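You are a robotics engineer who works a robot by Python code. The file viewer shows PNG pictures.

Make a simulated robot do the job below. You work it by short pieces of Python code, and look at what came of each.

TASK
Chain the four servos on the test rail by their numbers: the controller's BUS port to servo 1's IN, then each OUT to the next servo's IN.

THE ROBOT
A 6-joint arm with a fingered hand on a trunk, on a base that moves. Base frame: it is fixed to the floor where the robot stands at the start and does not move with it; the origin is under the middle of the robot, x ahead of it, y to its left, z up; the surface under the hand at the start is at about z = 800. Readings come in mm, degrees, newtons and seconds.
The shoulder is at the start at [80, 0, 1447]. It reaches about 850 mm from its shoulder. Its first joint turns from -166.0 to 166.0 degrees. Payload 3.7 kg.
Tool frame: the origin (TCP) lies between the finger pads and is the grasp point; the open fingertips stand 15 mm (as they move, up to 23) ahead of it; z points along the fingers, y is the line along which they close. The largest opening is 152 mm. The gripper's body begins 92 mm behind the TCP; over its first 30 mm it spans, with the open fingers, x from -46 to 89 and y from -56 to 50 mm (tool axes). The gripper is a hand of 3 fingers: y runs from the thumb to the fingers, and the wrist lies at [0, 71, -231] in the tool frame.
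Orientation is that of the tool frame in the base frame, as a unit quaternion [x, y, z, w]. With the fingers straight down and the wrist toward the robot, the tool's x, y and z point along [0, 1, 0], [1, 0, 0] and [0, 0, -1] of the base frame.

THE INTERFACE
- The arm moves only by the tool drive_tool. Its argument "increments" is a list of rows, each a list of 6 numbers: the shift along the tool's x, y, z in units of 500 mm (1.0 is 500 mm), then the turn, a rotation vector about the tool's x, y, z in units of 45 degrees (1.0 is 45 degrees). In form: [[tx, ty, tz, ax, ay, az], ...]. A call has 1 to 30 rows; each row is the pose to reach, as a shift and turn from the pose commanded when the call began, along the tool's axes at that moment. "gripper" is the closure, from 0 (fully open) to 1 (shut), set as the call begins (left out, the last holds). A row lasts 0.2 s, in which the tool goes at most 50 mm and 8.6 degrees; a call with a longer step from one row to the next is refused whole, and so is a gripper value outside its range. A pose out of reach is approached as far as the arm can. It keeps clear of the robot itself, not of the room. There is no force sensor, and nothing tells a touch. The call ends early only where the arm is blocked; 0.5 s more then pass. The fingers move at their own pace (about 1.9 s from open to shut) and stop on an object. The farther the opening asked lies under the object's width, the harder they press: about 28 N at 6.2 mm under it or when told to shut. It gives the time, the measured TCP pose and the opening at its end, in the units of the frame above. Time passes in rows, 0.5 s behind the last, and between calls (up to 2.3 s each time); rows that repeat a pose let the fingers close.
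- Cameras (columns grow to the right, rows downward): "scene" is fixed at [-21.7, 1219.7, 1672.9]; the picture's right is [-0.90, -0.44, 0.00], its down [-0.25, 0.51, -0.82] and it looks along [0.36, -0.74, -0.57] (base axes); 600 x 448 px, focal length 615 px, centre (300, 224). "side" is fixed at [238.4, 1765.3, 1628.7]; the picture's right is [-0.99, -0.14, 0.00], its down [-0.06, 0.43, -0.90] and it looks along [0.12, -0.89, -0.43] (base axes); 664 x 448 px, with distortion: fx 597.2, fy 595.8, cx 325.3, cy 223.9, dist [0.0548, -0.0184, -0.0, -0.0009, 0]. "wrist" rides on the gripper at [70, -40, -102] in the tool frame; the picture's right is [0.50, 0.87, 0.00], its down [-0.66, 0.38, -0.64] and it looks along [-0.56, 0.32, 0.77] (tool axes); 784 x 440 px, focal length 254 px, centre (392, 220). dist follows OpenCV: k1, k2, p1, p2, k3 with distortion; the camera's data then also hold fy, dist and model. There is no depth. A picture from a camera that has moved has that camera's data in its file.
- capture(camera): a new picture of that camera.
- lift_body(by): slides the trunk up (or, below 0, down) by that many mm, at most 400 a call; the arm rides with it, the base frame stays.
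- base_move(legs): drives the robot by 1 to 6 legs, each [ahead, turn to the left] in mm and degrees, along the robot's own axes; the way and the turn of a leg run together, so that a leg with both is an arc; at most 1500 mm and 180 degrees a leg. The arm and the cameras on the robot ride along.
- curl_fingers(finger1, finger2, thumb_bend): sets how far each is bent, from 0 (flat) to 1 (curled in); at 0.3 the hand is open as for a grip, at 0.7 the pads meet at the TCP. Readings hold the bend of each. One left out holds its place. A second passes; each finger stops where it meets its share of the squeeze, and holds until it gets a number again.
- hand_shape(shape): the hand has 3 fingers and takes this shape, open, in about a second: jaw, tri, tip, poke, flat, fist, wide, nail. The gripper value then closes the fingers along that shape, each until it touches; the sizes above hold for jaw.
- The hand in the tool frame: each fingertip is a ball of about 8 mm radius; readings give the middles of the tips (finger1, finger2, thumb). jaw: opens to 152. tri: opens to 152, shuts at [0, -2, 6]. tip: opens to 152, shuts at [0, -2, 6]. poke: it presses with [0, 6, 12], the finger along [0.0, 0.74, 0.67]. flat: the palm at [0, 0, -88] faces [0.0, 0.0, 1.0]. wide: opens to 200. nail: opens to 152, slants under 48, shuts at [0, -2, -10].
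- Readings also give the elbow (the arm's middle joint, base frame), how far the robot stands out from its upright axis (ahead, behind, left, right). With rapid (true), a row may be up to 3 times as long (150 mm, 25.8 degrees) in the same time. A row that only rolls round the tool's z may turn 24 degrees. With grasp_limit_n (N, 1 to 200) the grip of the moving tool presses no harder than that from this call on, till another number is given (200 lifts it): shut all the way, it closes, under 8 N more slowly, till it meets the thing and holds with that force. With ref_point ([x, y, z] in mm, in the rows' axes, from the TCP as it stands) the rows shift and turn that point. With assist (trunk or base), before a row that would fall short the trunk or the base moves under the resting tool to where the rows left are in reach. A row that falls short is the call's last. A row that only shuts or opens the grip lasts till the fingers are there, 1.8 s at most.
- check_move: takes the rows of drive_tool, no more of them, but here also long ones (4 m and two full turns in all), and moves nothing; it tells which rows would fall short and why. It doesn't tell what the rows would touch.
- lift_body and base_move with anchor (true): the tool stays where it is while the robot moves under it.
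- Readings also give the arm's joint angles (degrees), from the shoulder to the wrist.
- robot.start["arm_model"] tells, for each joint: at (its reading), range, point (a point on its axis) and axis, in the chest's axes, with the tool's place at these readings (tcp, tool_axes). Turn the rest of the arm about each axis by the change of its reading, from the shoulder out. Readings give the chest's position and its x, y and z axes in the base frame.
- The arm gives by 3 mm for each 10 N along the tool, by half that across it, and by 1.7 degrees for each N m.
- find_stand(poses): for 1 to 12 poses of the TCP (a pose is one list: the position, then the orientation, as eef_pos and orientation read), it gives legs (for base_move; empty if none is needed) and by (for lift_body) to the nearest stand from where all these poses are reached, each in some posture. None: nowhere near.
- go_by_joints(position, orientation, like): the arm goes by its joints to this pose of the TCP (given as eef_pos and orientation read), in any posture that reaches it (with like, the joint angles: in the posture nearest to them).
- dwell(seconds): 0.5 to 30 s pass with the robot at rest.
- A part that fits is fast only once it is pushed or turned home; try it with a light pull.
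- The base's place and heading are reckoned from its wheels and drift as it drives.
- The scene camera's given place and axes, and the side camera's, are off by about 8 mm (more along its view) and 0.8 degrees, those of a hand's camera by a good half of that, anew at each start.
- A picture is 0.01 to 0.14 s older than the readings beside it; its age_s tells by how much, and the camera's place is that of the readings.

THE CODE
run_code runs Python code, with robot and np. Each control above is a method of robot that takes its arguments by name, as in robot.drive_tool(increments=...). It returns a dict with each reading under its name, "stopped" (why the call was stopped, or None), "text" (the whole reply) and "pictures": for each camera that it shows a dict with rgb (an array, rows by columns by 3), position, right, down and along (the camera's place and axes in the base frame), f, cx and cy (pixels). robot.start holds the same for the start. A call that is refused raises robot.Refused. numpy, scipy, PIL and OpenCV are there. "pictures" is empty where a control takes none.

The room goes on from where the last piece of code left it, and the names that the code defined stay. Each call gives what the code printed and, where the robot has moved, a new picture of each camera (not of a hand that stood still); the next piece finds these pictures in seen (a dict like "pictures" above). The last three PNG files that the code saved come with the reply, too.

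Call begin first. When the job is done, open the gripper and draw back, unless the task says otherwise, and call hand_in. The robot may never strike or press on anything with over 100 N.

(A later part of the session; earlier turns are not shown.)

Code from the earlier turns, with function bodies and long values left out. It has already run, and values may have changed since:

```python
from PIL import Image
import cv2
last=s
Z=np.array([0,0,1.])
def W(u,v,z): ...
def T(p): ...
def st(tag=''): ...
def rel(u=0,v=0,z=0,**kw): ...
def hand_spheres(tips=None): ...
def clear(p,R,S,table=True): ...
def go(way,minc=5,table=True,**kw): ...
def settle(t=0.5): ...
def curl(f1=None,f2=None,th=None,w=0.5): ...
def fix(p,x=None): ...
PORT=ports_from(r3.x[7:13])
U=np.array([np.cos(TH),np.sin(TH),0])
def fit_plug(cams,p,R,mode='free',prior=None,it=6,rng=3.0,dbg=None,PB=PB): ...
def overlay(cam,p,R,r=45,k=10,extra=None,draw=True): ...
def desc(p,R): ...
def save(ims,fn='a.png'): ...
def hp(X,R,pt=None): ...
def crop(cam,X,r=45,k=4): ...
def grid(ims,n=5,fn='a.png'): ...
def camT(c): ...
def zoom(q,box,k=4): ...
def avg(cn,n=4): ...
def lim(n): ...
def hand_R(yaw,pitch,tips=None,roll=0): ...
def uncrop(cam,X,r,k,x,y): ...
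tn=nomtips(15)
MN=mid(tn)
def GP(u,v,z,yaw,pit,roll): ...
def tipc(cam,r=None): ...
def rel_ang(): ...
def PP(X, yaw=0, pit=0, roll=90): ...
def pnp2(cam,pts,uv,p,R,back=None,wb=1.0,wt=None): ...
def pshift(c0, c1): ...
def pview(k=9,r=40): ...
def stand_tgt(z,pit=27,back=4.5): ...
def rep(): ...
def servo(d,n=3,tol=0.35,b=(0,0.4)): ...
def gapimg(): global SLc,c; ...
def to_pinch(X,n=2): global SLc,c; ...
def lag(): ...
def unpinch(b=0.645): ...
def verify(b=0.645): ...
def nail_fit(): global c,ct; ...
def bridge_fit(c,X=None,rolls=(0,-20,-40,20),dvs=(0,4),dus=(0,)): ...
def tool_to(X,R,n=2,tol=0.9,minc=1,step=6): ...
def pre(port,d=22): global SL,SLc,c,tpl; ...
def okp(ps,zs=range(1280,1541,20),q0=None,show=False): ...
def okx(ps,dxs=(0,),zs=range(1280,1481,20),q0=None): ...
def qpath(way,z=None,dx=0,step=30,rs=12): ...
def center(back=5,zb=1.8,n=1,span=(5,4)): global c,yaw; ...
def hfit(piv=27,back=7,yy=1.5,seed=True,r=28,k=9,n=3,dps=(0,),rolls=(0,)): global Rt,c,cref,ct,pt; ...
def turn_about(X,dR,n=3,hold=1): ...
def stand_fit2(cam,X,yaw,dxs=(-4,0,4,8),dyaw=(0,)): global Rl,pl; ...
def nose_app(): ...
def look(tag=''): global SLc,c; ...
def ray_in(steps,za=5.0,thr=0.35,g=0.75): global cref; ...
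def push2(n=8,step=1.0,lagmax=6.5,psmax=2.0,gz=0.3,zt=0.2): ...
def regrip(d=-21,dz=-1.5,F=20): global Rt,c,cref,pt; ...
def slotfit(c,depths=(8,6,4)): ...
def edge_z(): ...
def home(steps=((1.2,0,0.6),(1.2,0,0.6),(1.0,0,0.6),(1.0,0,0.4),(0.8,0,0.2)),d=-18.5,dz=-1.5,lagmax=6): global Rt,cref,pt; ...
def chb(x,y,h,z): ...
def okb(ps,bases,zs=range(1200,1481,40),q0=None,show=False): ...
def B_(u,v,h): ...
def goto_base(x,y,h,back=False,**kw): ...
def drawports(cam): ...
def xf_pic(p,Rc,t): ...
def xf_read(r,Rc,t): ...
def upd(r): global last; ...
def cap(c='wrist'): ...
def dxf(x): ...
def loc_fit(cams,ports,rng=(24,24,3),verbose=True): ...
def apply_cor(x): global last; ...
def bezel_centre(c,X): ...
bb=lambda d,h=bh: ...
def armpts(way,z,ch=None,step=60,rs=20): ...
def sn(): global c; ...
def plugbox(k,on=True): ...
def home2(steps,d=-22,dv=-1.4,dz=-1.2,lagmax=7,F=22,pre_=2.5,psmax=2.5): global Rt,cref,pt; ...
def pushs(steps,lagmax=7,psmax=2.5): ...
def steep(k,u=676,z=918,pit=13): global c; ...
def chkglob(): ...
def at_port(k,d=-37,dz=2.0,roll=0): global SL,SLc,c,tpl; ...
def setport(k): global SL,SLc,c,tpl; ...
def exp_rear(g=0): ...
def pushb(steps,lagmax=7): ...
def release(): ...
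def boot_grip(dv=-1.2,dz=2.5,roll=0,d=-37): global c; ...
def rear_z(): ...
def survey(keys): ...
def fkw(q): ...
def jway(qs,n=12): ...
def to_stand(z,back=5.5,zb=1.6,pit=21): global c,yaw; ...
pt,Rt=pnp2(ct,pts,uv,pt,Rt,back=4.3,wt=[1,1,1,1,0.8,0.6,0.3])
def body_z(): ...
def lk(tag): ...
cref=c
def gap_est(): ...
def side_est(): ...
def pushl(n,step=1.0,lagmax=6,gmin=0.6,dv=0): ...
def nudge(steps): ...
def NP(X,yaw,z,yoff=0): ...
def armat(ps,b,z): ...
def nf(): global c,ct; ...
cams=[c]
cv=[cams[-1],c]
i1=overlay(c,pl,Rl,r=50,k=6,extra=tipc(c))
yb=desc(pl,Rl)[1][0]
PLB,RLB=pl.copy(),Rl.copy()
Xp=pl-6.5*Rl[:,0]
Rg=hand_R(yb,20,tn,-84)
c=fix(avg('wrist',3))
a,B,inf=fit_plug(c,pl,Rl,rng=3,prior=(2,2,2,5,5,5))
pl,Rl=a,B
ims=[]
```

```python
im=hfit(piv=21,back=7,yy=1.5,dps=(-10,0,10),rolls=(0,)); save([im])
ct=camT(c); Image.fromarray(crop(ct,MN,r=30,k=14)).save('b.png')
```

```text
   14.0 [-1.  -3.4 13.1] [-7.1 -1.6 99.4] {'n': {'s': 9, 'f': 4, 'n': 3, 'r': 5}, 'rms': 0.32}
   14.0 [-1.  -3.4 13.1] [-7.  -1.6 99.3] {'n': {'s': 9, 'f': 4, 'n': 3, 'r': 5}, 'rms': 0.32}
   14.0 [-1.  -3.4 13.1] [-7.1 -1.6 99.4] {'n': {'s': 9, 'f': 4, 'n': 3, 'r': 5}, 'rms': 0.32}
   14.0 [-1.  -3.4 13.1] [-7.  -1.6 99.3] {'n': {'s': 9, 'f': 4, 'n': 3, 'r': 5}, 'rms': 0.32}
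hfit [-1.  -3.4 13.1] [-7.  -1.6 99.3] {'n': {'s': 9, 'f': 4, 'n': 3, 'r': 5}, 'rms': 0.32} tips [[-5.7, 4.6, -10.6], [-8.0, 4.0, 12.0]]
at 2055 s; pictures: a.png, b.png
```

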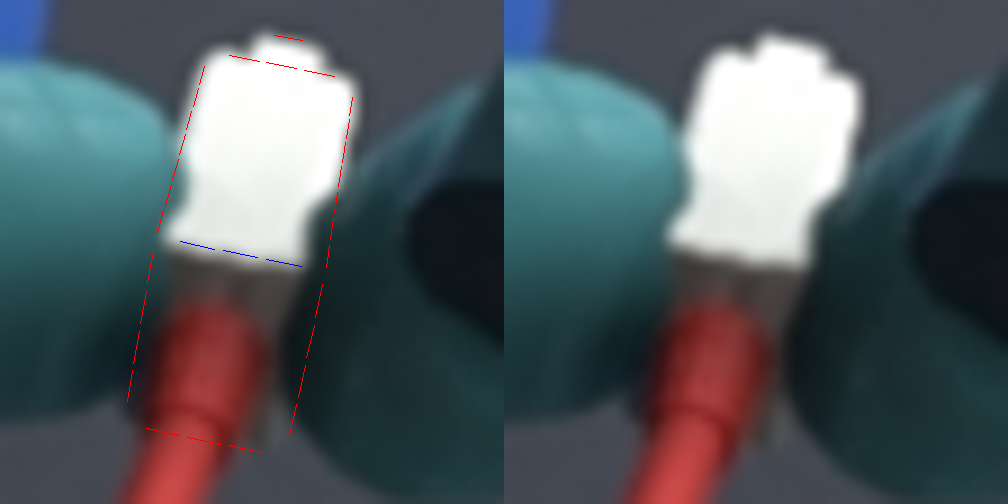

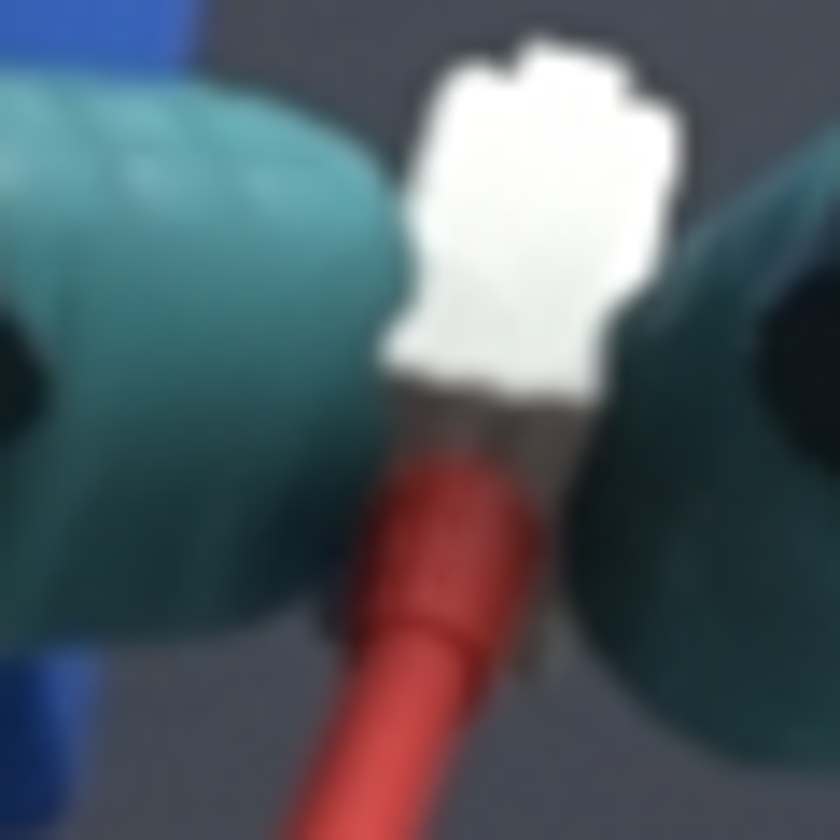

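```python
ims=[]; sn(); settle(1.5); sn(); print(pshift(cref,c))
go([GP(668,108,934,95,22,-76),GP(630,90,944,80,22,-50)],step=10,rstep=3,minc=2); settle(); sn(); print(pshift(cref,c)); st()
r=upd(robot.lift_body(by=125,anchor=True)); settle(); sn(); st()
grid(ims)
```

```text
[0.   0.07]
[ 1.03 -0.16]
 t 2060.0 T [624.71  95.98 945.9 ] err [ 0.21  0.23 -3.48] rerr [-0.1   0.21 -0.09] open 6.2 q [-77.8  -4.5   0.  117.6 -61.2 -52.2 -89.5] chest [125.97, 26.85, 1317.9]
 t 2062.9 T [625.08  97.02 945.3 ] err [ 0.58  1.27 -4.08] rerr [-0.17  0.03 -0.07] open 6.2 q [-77.8  -5.3   0.   91.9 -84.5 -44.1 -55.3] chest [125.97, 26.95, 1438.1]
at 2063 s; pictures: scene, wrist, side, a.png
```

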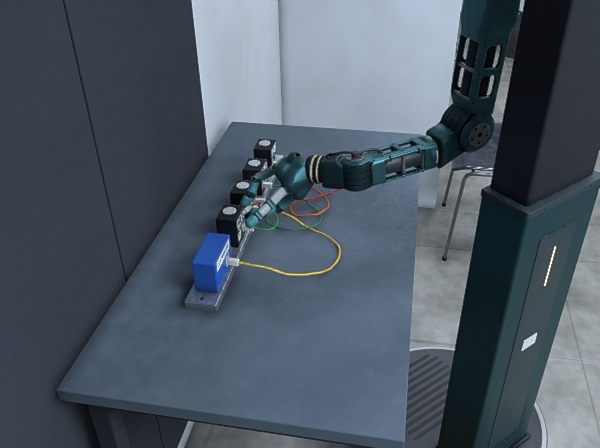

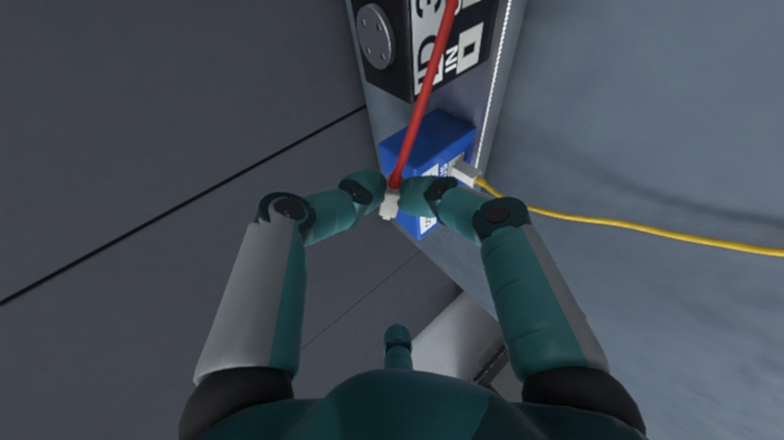

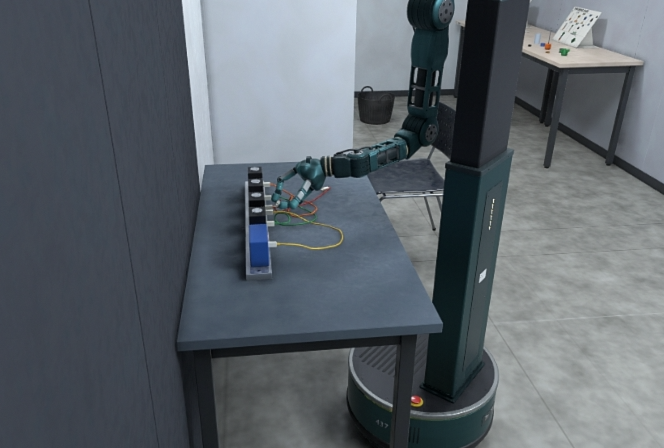

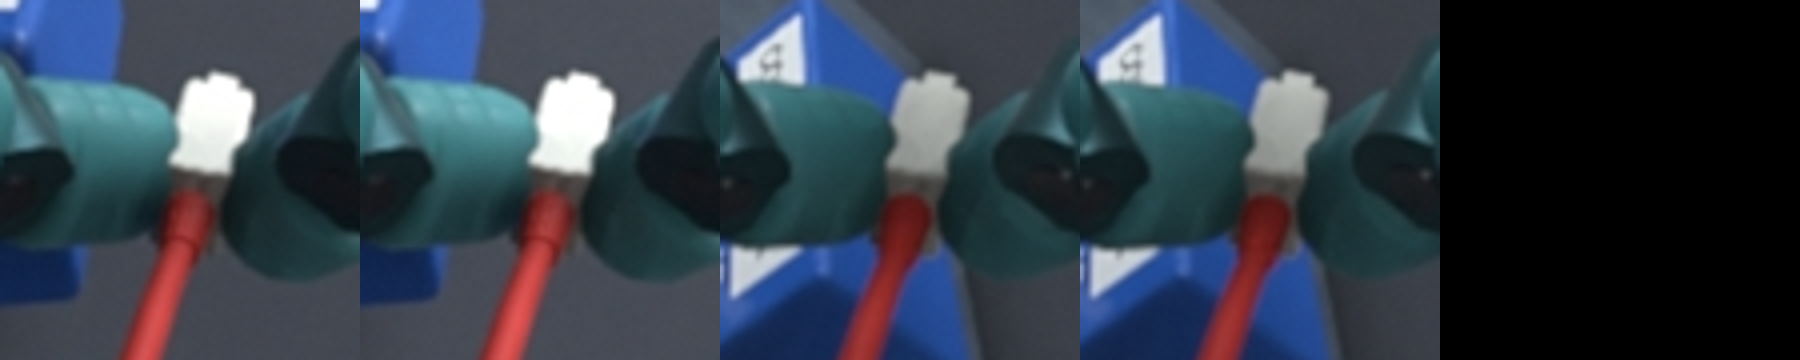

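```python
ims=[]
go([GP(585,78,917,52,23,-22)],step=10,rstep=3); sn()
go([GP(550,64,885,18,23,-8)],step=10,rstep=3); sn()
go([GP(555,62,860,7,23,-8)],step=10,rstep=3); settle(); sn(); st()
grid(ims,fn='b.png')
im=hfit(piv=21,back=7,yy=3.5,dps=(-6,0,6),rolls=(0,9)); save([im])
```

```text
t 2070.9 T [558.11  64.17 865.9 ] err [-1.27  0.45 -2.47] rerr [-0.21  0.05 -0.12] open 6.1 q [ -79.4   12.7    0.    77.8  -38.6 -108.6  -31.5] chest [126.17, 27.05, 1438.1]
   15.7 [-0.3 -2.7 13.5] [-6.8  1.4 97.2] {'n': {'s': 10, 'f': 4, 'n': 3, 'r': 5}, 'rms': 0.22}
   15.7 [-0.3 -2.7 13.5] [-6.8  1.4 97.2] {'n': {'s': 10, 'f': 4, 'n': 3, 'r': 5}, 'rms': 0.22}
   15.7 [-0.3 -2.7 13.5] [-6.8  1.4 97.2] {'n': {'s': 10, 'f': 4, 'n': 3, 'r': 5}, 'rms': 0.22}
   15.7 [-0.3 -2.7 13.5] [-6.8  1.4 97.2] {'n': {'s': 10, 'f': 4, 'n': 3, 'r': 5}, 'rms': 0.22}
hfit [-0.3 -2.7 13.5] [-6.8  1.4 97.2] {'n': {'s': 10, 'f': 4, 'n': 3, 'r': 5}, 'rms': 0.22} tips [[-6.6, 6.0, -9.0], [-7.5, 5.4, 12.2]]
at 2071 s; pictures: scene, wrist, side, b.png, a.png
```

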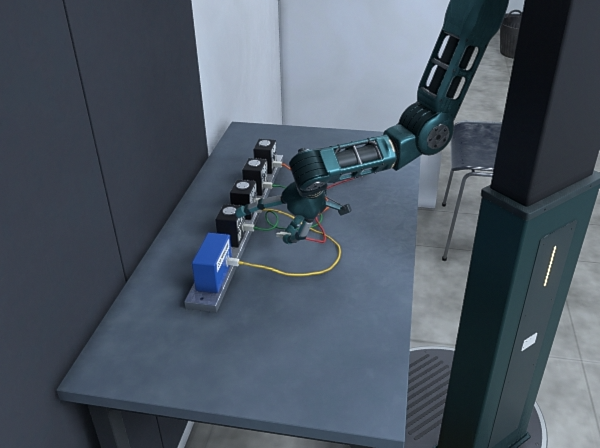

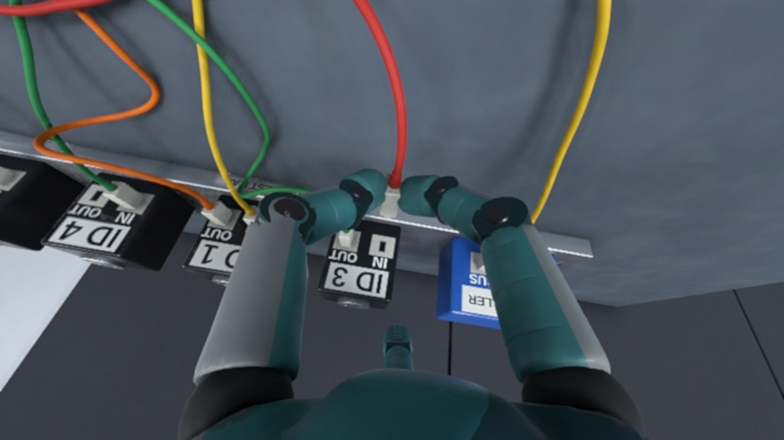

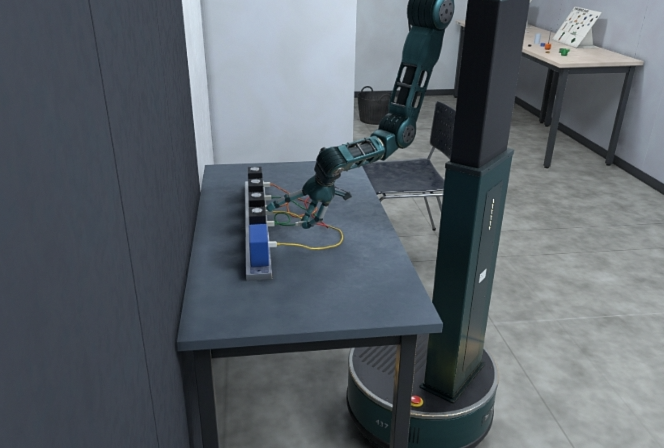

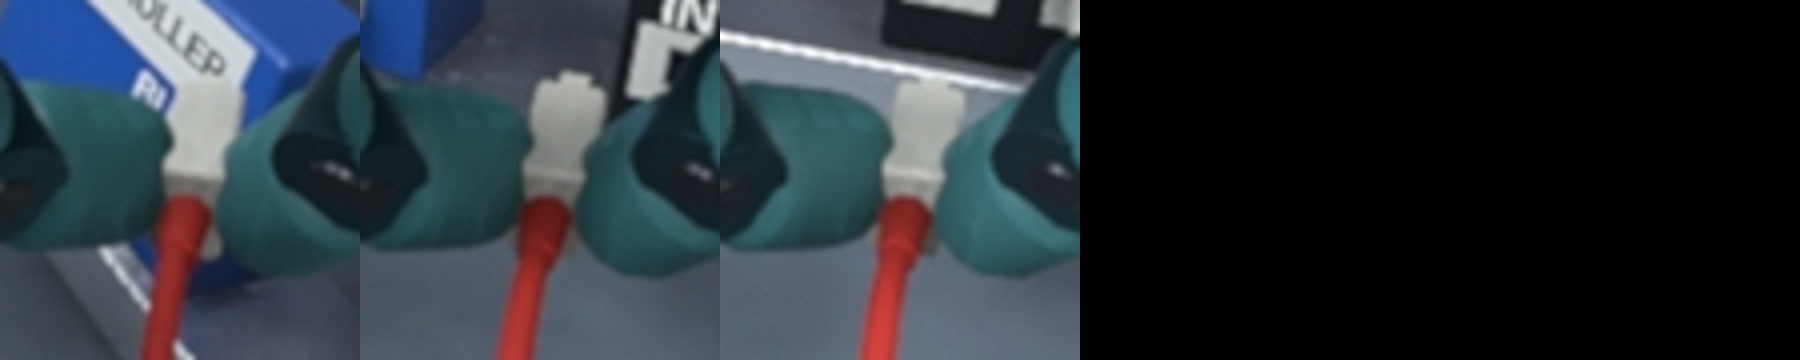

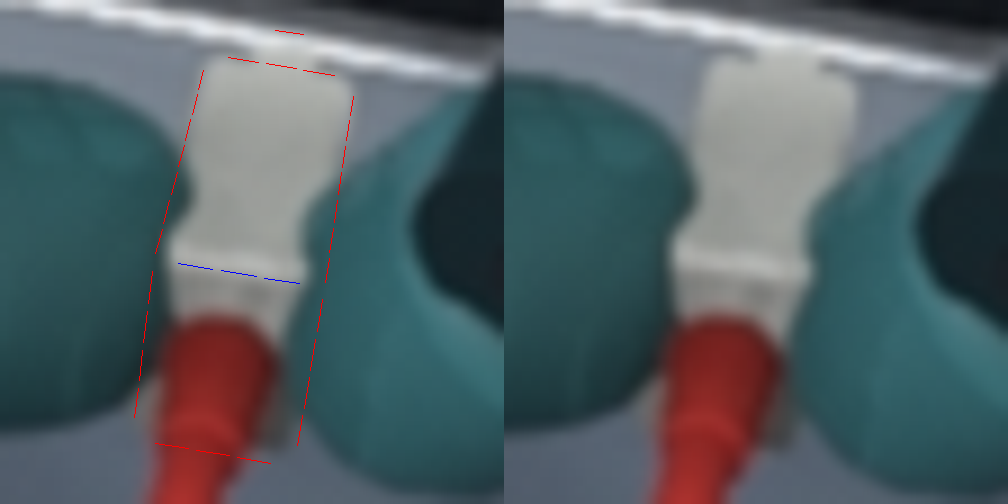

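```python
go([GP(538,62,862,7,22,-8)],step=10,rstep=3); settle()
im=hfit(piv=21,back=7,yy=3.5,dps=(-6,0,6),rolls=(0,9),n=4); save([im])
ct=camT(c); XC=pt.copy(); im=crop(ct,XC,r=28,k=16).astype(float); im=np.clip((im-40)*1.6,0,255).astype(np.uint8).copy()
for t in range(0,896,100): 
    cv2.line(im,(t,0),(t,12),(255,255,0),1); cv2.line(im,(0,t),(12,t),(255,255,0),1)
Image.fromarray(im).save('b.png')
```

```text
13.5 [-0.  -2.7 13.3] [-7.3  0.5 97.1] {'n': {'s': 8, 'f': 4, 'n': 3, 'r': 5}, 'rms': 0.34}
   13.5 [-0.  -2.6 13.3] [-7.4  0.5 97.2] {'n': {'s': 8, 'f': 4, 'n': 3, 'r': 5}, 'rms': 0.34}
   13.5 [-0.  -2.7 13.3] [-7.3  0.5 97.1] {'n': {'s': 8, 'f': 4, 'n': 3, 'r': 5}, 'rms': 0.34}
   13.5 [-0.  -2.6 13.3] [-7.3  0.5 97.5] {'n': {'s': 8, 'f': 4, 'n': 3, 'r': 5}, 'rms': 0.34}
hfit [-0.  -2.6 13.3] [-7.3  0.5 97.5] {'n': {'s': 8, 'f': 4, 'n': 3, 'r': 5}, 'rms': 0.34} tips [[-6.5, 5.8, -8.7], [-7.2, 5.3, 12.5]]
at 2072 s; pictures: scene, wrist, side, a.png, b.png
```

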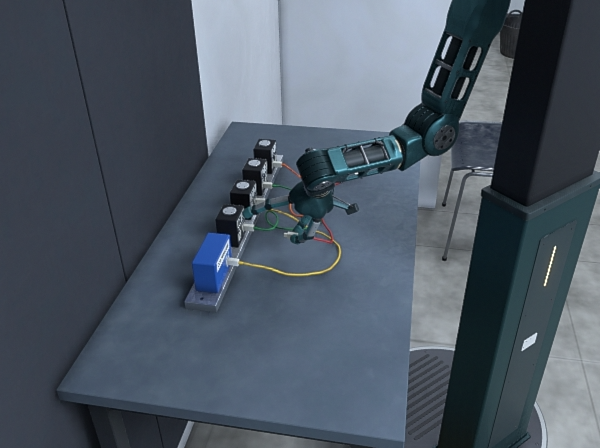

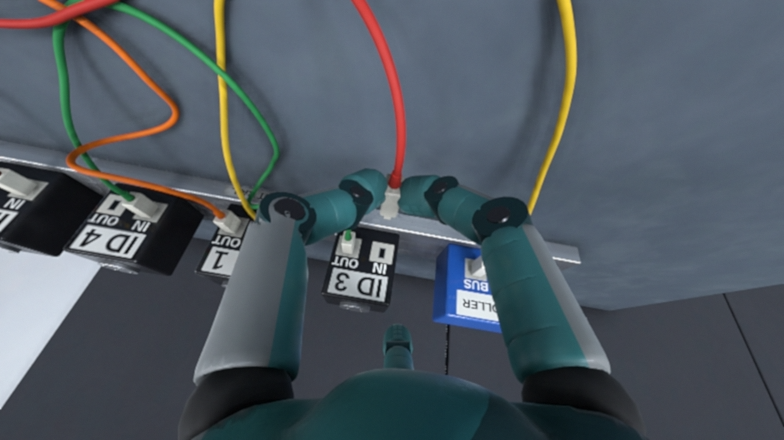

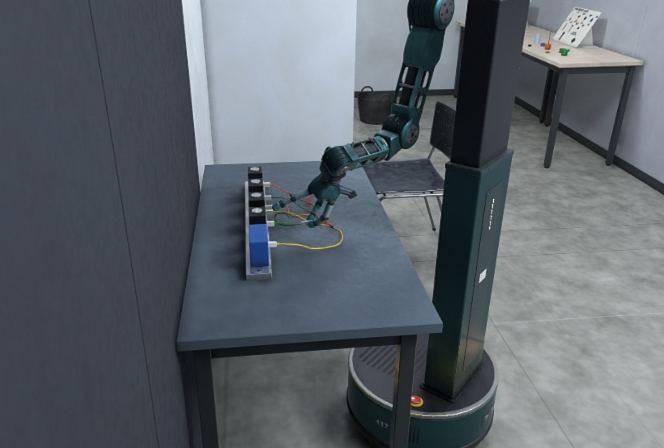

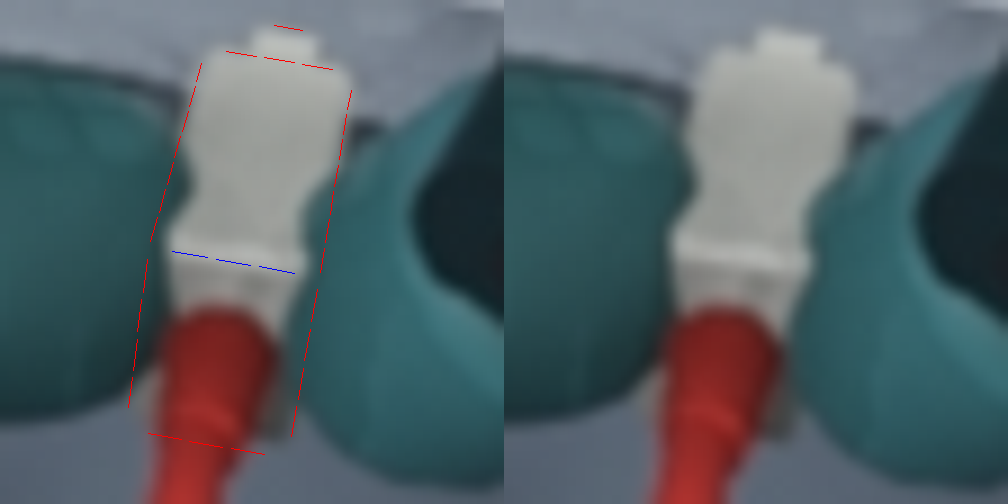

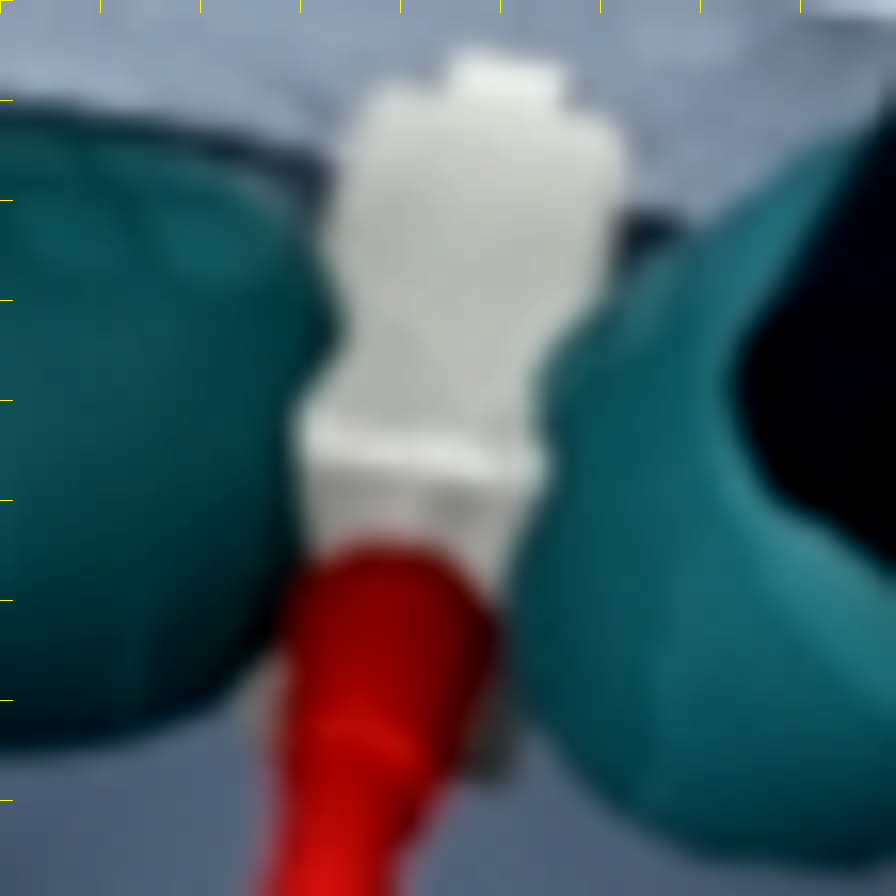

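```python
pts=[(11.8,6.8,-4.95),(11.8,6.8,4.95),(19.8,4.8,-2.45),(19.8,4.8,2.45),(-11.8,-6.8,-4.95),(-11.8,-6.8,4.95),(-11.8,6.7,0)]
xy=[(362,82),(635,122),(449,42),(573,60),(226,742),(513,788),(424,455)]
uv=[uncrop(ct,XC,28,16,*q) for q in xy]
pt0,Rt0=pt.copy(),Rt.copy()
for bk in (None,6,7):
    pt,Rt=pnp2(ct,pts,uv,pt0,Rt0,back=bk,wb=1.0,wt=[1,1,1,1,1,1,0.6]); print(bk,pt.round(1),rel_ang(),((np.array(last['fingertips'])[[0,2]]-pt)@Rt).round(1).tolist())
save([overlay(ct,pt,Rt,r=28,k=12),overlay(ct,pt0,Rt0,r=28,k=12)])
```

```text
res [-0.4  0.1  0.6 -0.1 -0.1  0.1  0.1 -0.  -0.2 -0.   0.  -0.3  0.1  0.4]
None [-1.5 -1.8 14.9] [-6.9 -0.6 97.6] [[-8.8, 6.5, -8.6], [-9.6, 6.0, 12.6]]
res [-0.3  0.3  0.5 -0.  -0.1  0.1  0.  -0.1 -0.  -0.2 -0.1 -0.5  0.1  0.6 -0.4]
6 [-0.5 -2.4 13.1] [-6.8 -1.5 97.5] [[-7.1, 5.2, -8.7], [-7.8, 4.6, 12.5]]
res [-0.4  0.2  0.5 -0.  -0.1  0.1  0.  -0.1 -0.1 -0.1 -0.  -0.5  0.1  0.6 -0.3]
7 [-0.8 -2.2 13.7] [-6.8 -1.2 97.5] [[-7.6, 5.6, -8.7], [-8.4, 5.1, 12.5]]
at 2072 s; pictures: a.png
```

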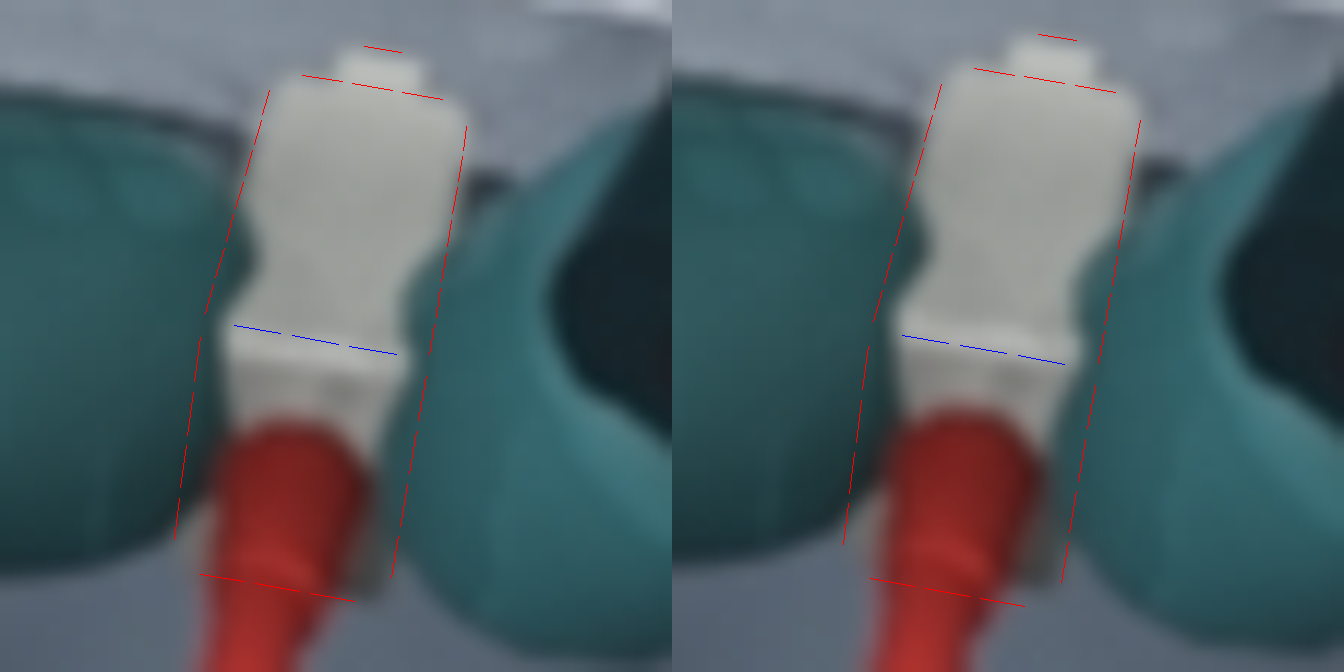

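```python
pt,Rt=pnp2(ct,pts,uv,pt0,Rt0,back=6,wb=1.0,wt=[1,1,1,1,1,1,0.6]); cref=c
k='3in'; S=hand_spheres()
print([clear(*PP(PORT[k]+d*U),S) for d in (-38,-22,-5,3,9)])
okp([PP(PORT[k]-85*U+12*Z),PP(PORT[k]+9*U)],zs=range(1380,1481,20))
go([PP(PORT[k]-75*U+12*Z)],step=12)
pre(k); servo(10,1); i1=pview(k=7); servo(5,1,b=(0,1.2))
e,ap,sl,ps,im=look('at5'); save([i1,pview(k=7)]); save([im],'b.png')
```

```text
res [-0.3  0.3  0.5 -0.  -0.1  0.1  0.  -0.1 -0.  -0.2 -0.1 -0.5  0.1  0.6 -0.4]
[(10.371471448159525, 's3'), (5.747845254167961, 'c3out'), (4.292361754744448, 'c3out'), (2.704601840686868, 'p3out'), (0.14363058704476295, 'p3out')]
[(1380, 14), (1400, 4), (1420, 'ok2'), (1440, 'ok6'), (1460, 'ok9'), (1480, 1)]
slot [667.79  61.75 845.36] tip [645.33  60.93 842.67] [-74.5, 23.6, 0.0, 58.7, -38.1, -99.3, -30.4]
servo 10 tip-slot [-22.46  -0.81  -2.69] q 0.06 slot [667.8  61.7 845.4] lag [ 0.8 -1.3 -2.5] pshift [ 0.08 -0.05]
servo 5 tip-slot [-10.1    0.27  -1.35] q 0.12 slot [667.8  63.  845.2] lag [ 0.7  0.3 -4. ] pshift [ 0.12 -0.07]
at5 tip [-4.7  1.2  0.6] app [1.33 2.87] lag [ 0.3  1.3 -5.2] ps [ 0.12 -0.06]
at 2077 s; pictures: scene, wrist, side, a.png, b.png
```

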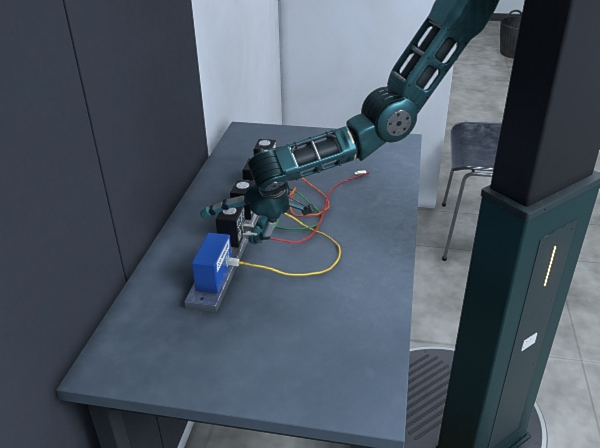

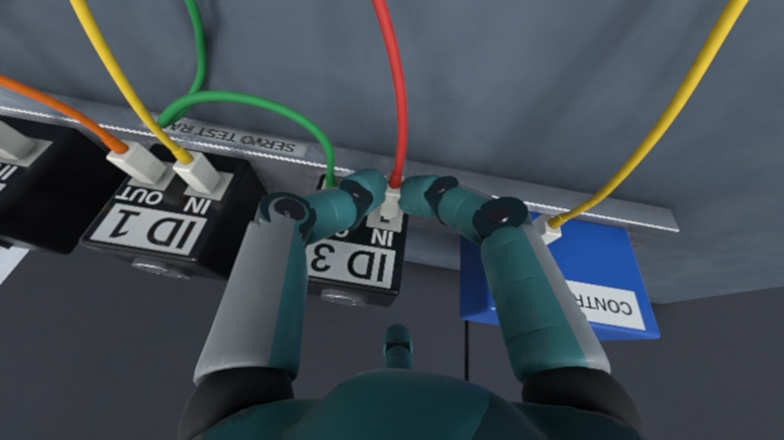

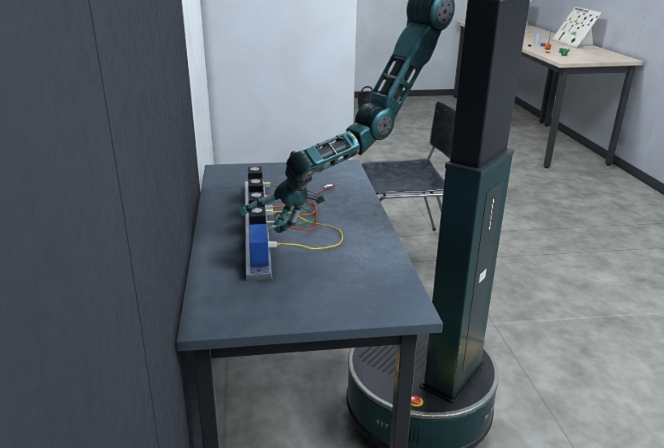

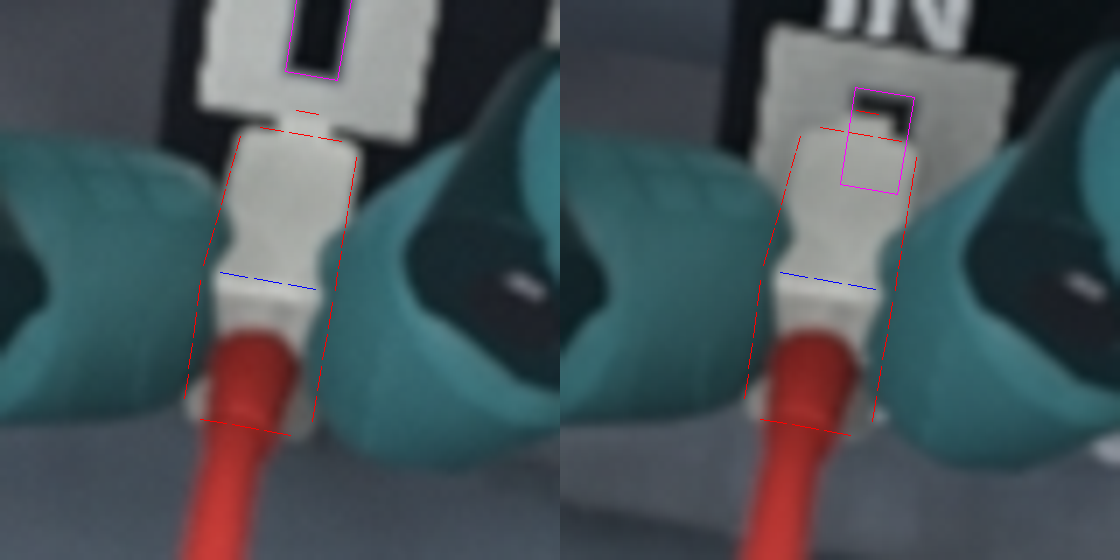

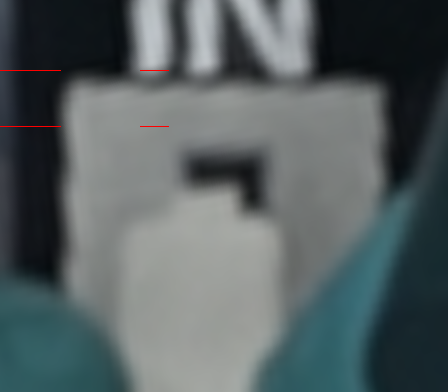

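```python
ims=ray_in([(0.0,3.2),(0.8,3.9),(0.9,4.3),(0.9,4.5),(0.8,4.6)],thr=0.5,g=0.6); grid(ims,n=3)
```

```text
start tip [-4.7  1.2  0.6] app [1.33 2.87] lag [ 0.3  1.3 -5.2] ps [ 0.13 -0.06]
du 0.0 tip [-4.2  0.2  0.4] app [0.31 2.92] lag [ 0.6  0.5 -4. ] ps [-0.    0.01]
du 0.8 tip [-3.7 -0.6  0.3] app [-0.46  3.12] lag [ 0.6  0.1 -4.9] ps [0.01 0.01]
du 0.9 tip [-4.2 -0.4  1.9] app [-0.24  4.43] lag [ 0.4 -0.3 -3.8] ps [0.01 0.06]
du 0.9 tip [-0.7 -0.   0.6] app [0.05 4.94] lag [ 1.6 -0.  -4. ] ps [0.01 0.06]
du 0.8 tip [-0.6 -0.7 -0.3] app [-0.61  4.11] lag [ 1.3 -0.3 -4. ] ps [0.03 0.06]
at 2081 s; pictures: scene, wrist, side, a.png
```

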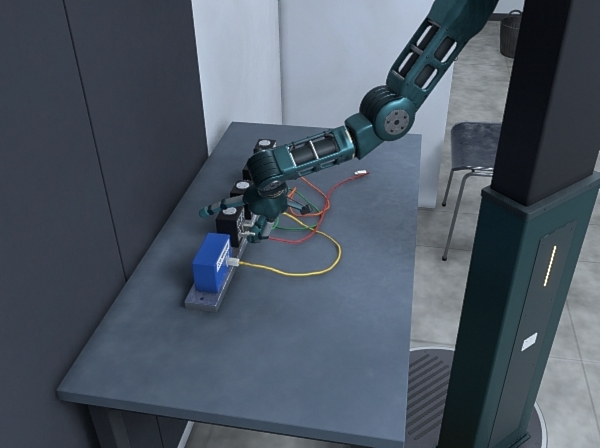

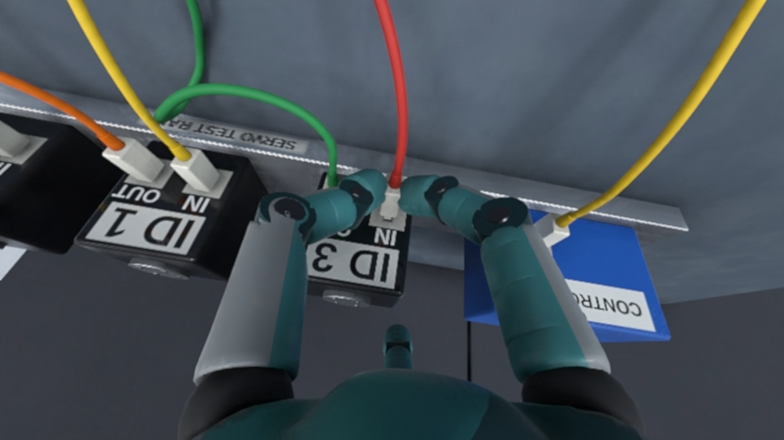

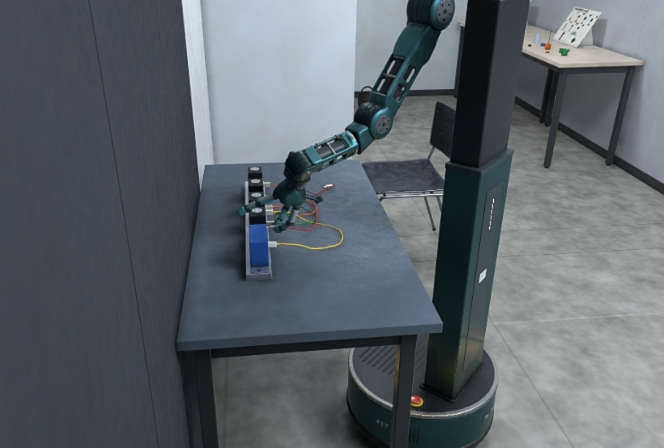

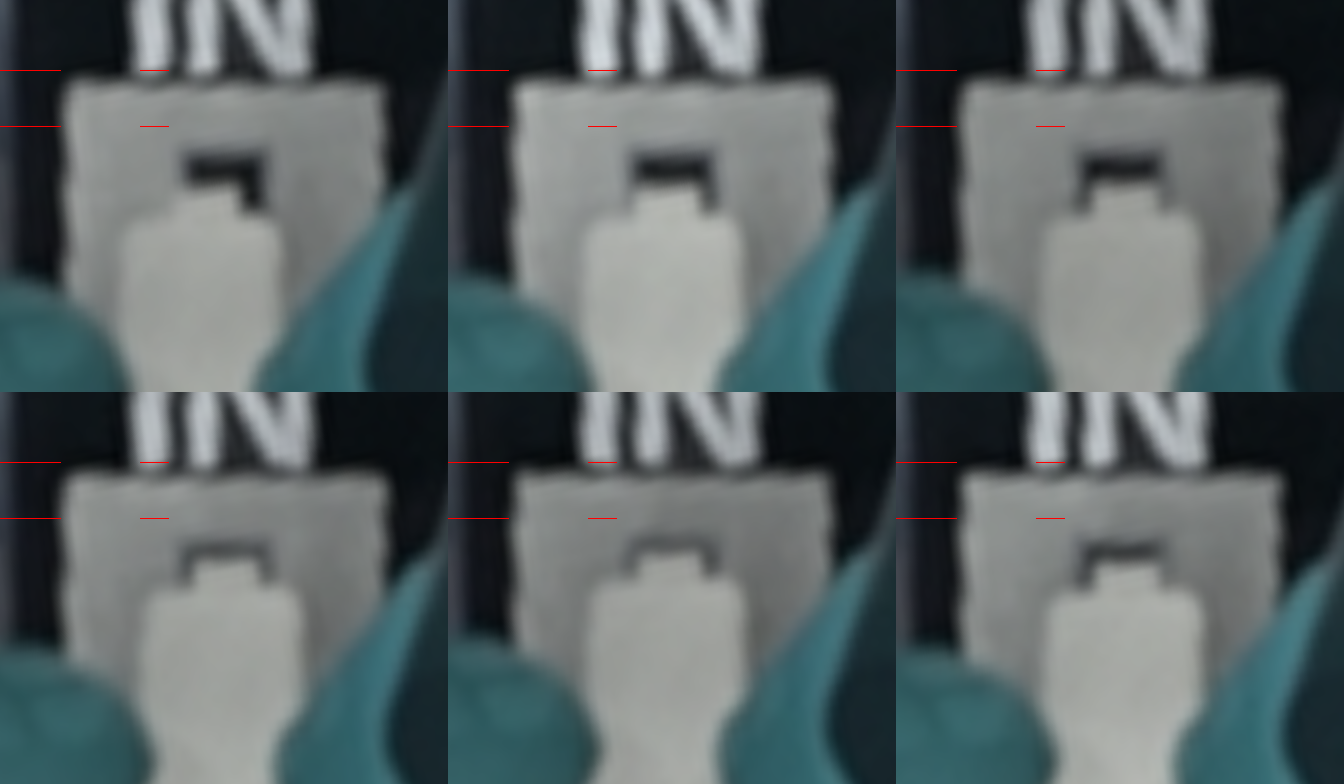

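```python
ims=ray_in([(0.2,4.6),(0.6,4.6),(0.6,4.7),(0.7,4.7),(0.7,4.8)],thr=0.5,g=0.55); grid(ims,n=3)
```

```text
start tip [-0.6 -0.7 -0.2] app [-0.61  4.11] lag [ 1.3 -0.3 -4. ] ps [0.02 0.06]
du 0.2 tip [-0.8 -0.8 -0.4] app [-0.78  3.88] lag [ 0.9 -0.8 -4.3] ps [0.01 0.01]
du 0.6 tip [ 0.4  0.5 -0.7] app [0.56 4.17] lag [ 0.8 -0.9 -5.5] ps [-0.    0.01]
du 0.6 tip [ 0.2 -0.5 -0.6] app [-0.44  4.17] lag [ 0.9 -1.  -4.3] ps [-0.    0.01]
du 0.7 tip [ 0.8 -0.2  0.5] app [-0.17  5.58] lag [ 0.6 -1.3 -4.6] ps [ 0.07 -0.04]
du 0.7 tip [1.2 0.6 0.4] app [0.63 5.74] lag [ 1.  -0.1 -2.9] ps [ 0.05 -0.07]
at 2084 s; pictures: scene, wrist, side, a.png
```

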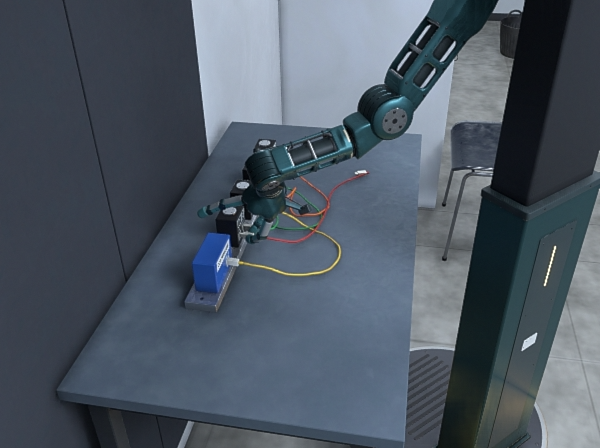

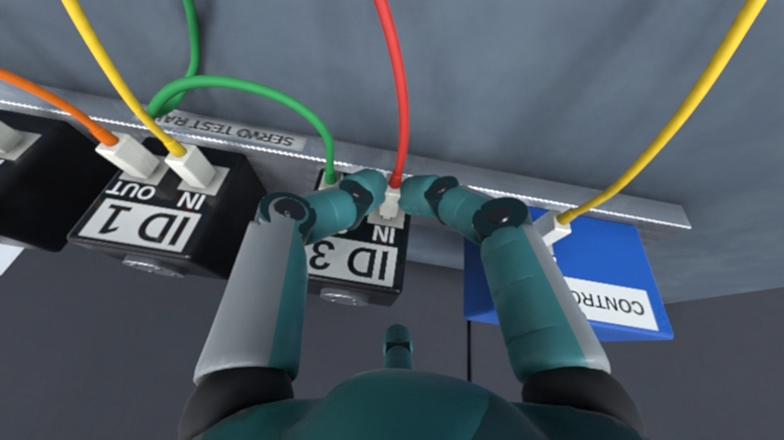

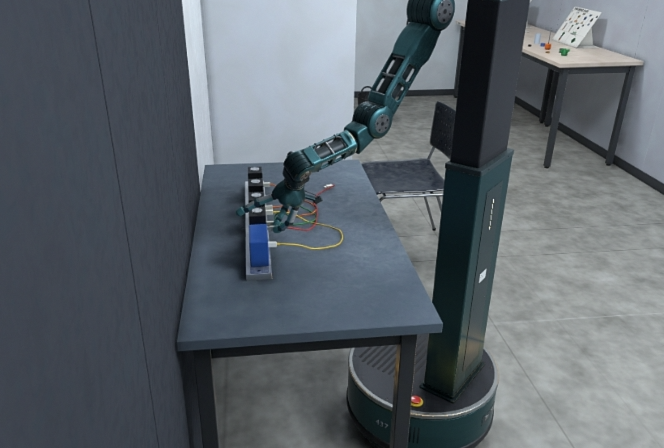

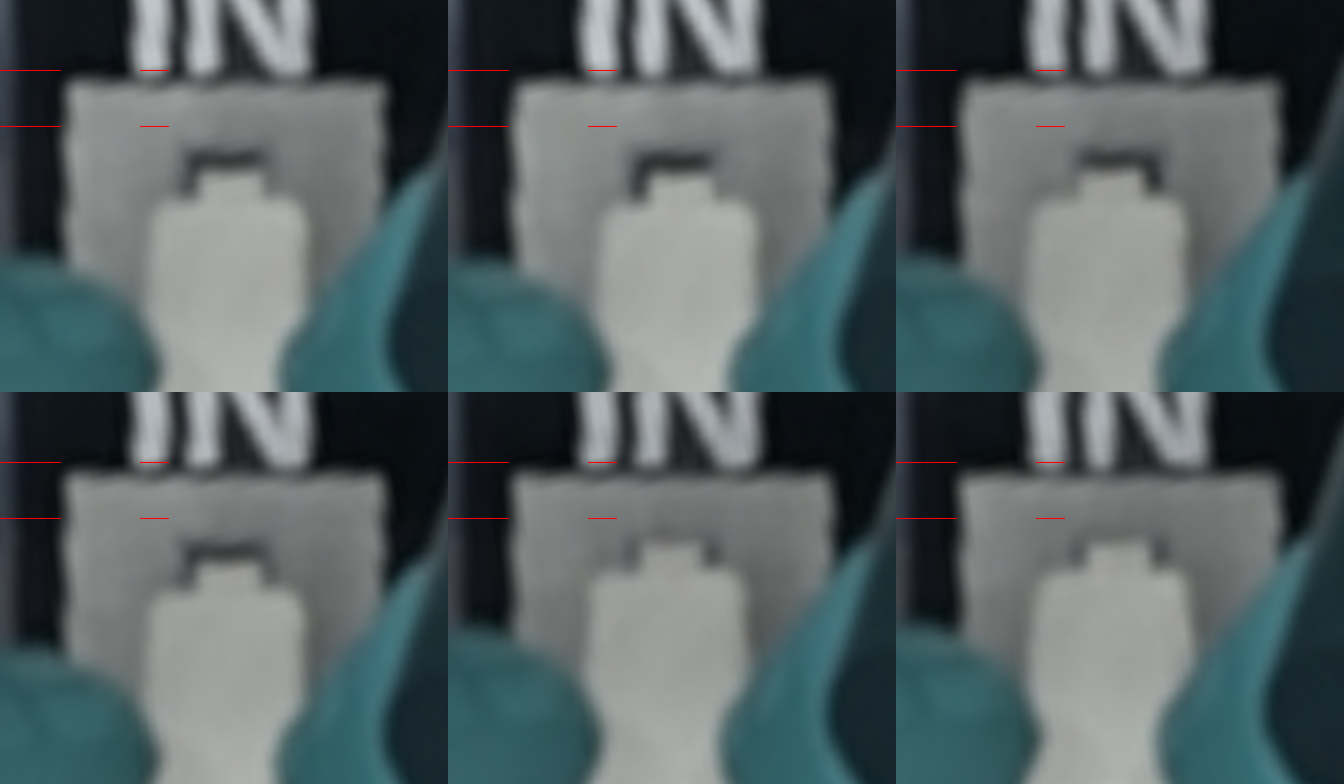

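```python
ims=ray_in([(0.0,4.6),(0.4,4.6),(0.6,4.7),(0.6,4.7),(0.7,4.8)],thr=0.5,g=0.55); grid(ims,n=3)
```

```text
start tip [1.2 0.6 0.4] app [0.63 5.74] lag [ 1.  -0.1 -2.9] ps [ 0.05 -0.07]
du 0.0 tip [1.2 0.5 0.3] app [0.51 5.58] lag [ 1.   0.2 -2.4] ps [0.   0.03]
du 0.4 tip [ 1.2 -0.1  0.3] app [-0.15  5.61] lag [-0.2 -0.5 -3.1] ps [ 0.08 -0.04]
du 0.6 tip [ 1.9 -0.1 -0.9] app [-0.11  4.74] lag [ 0.1 -0.1 -2.7] ps [ 0.13 -0.15]
du 0.6 tip [ 2.3  0.  -1. ] app [0.01 4.87] lag [-0.1  0.  -2.5] ps [ 0.14 -0.21]
du 0.7 tip [ 2.   0.2 -1.5] app [0.18 4.21] lag [-0.7  0.3 -3.2] ps [ 0.16 -0.34]
at 2088 s; pictures: scene, wrist, side, a.png
```

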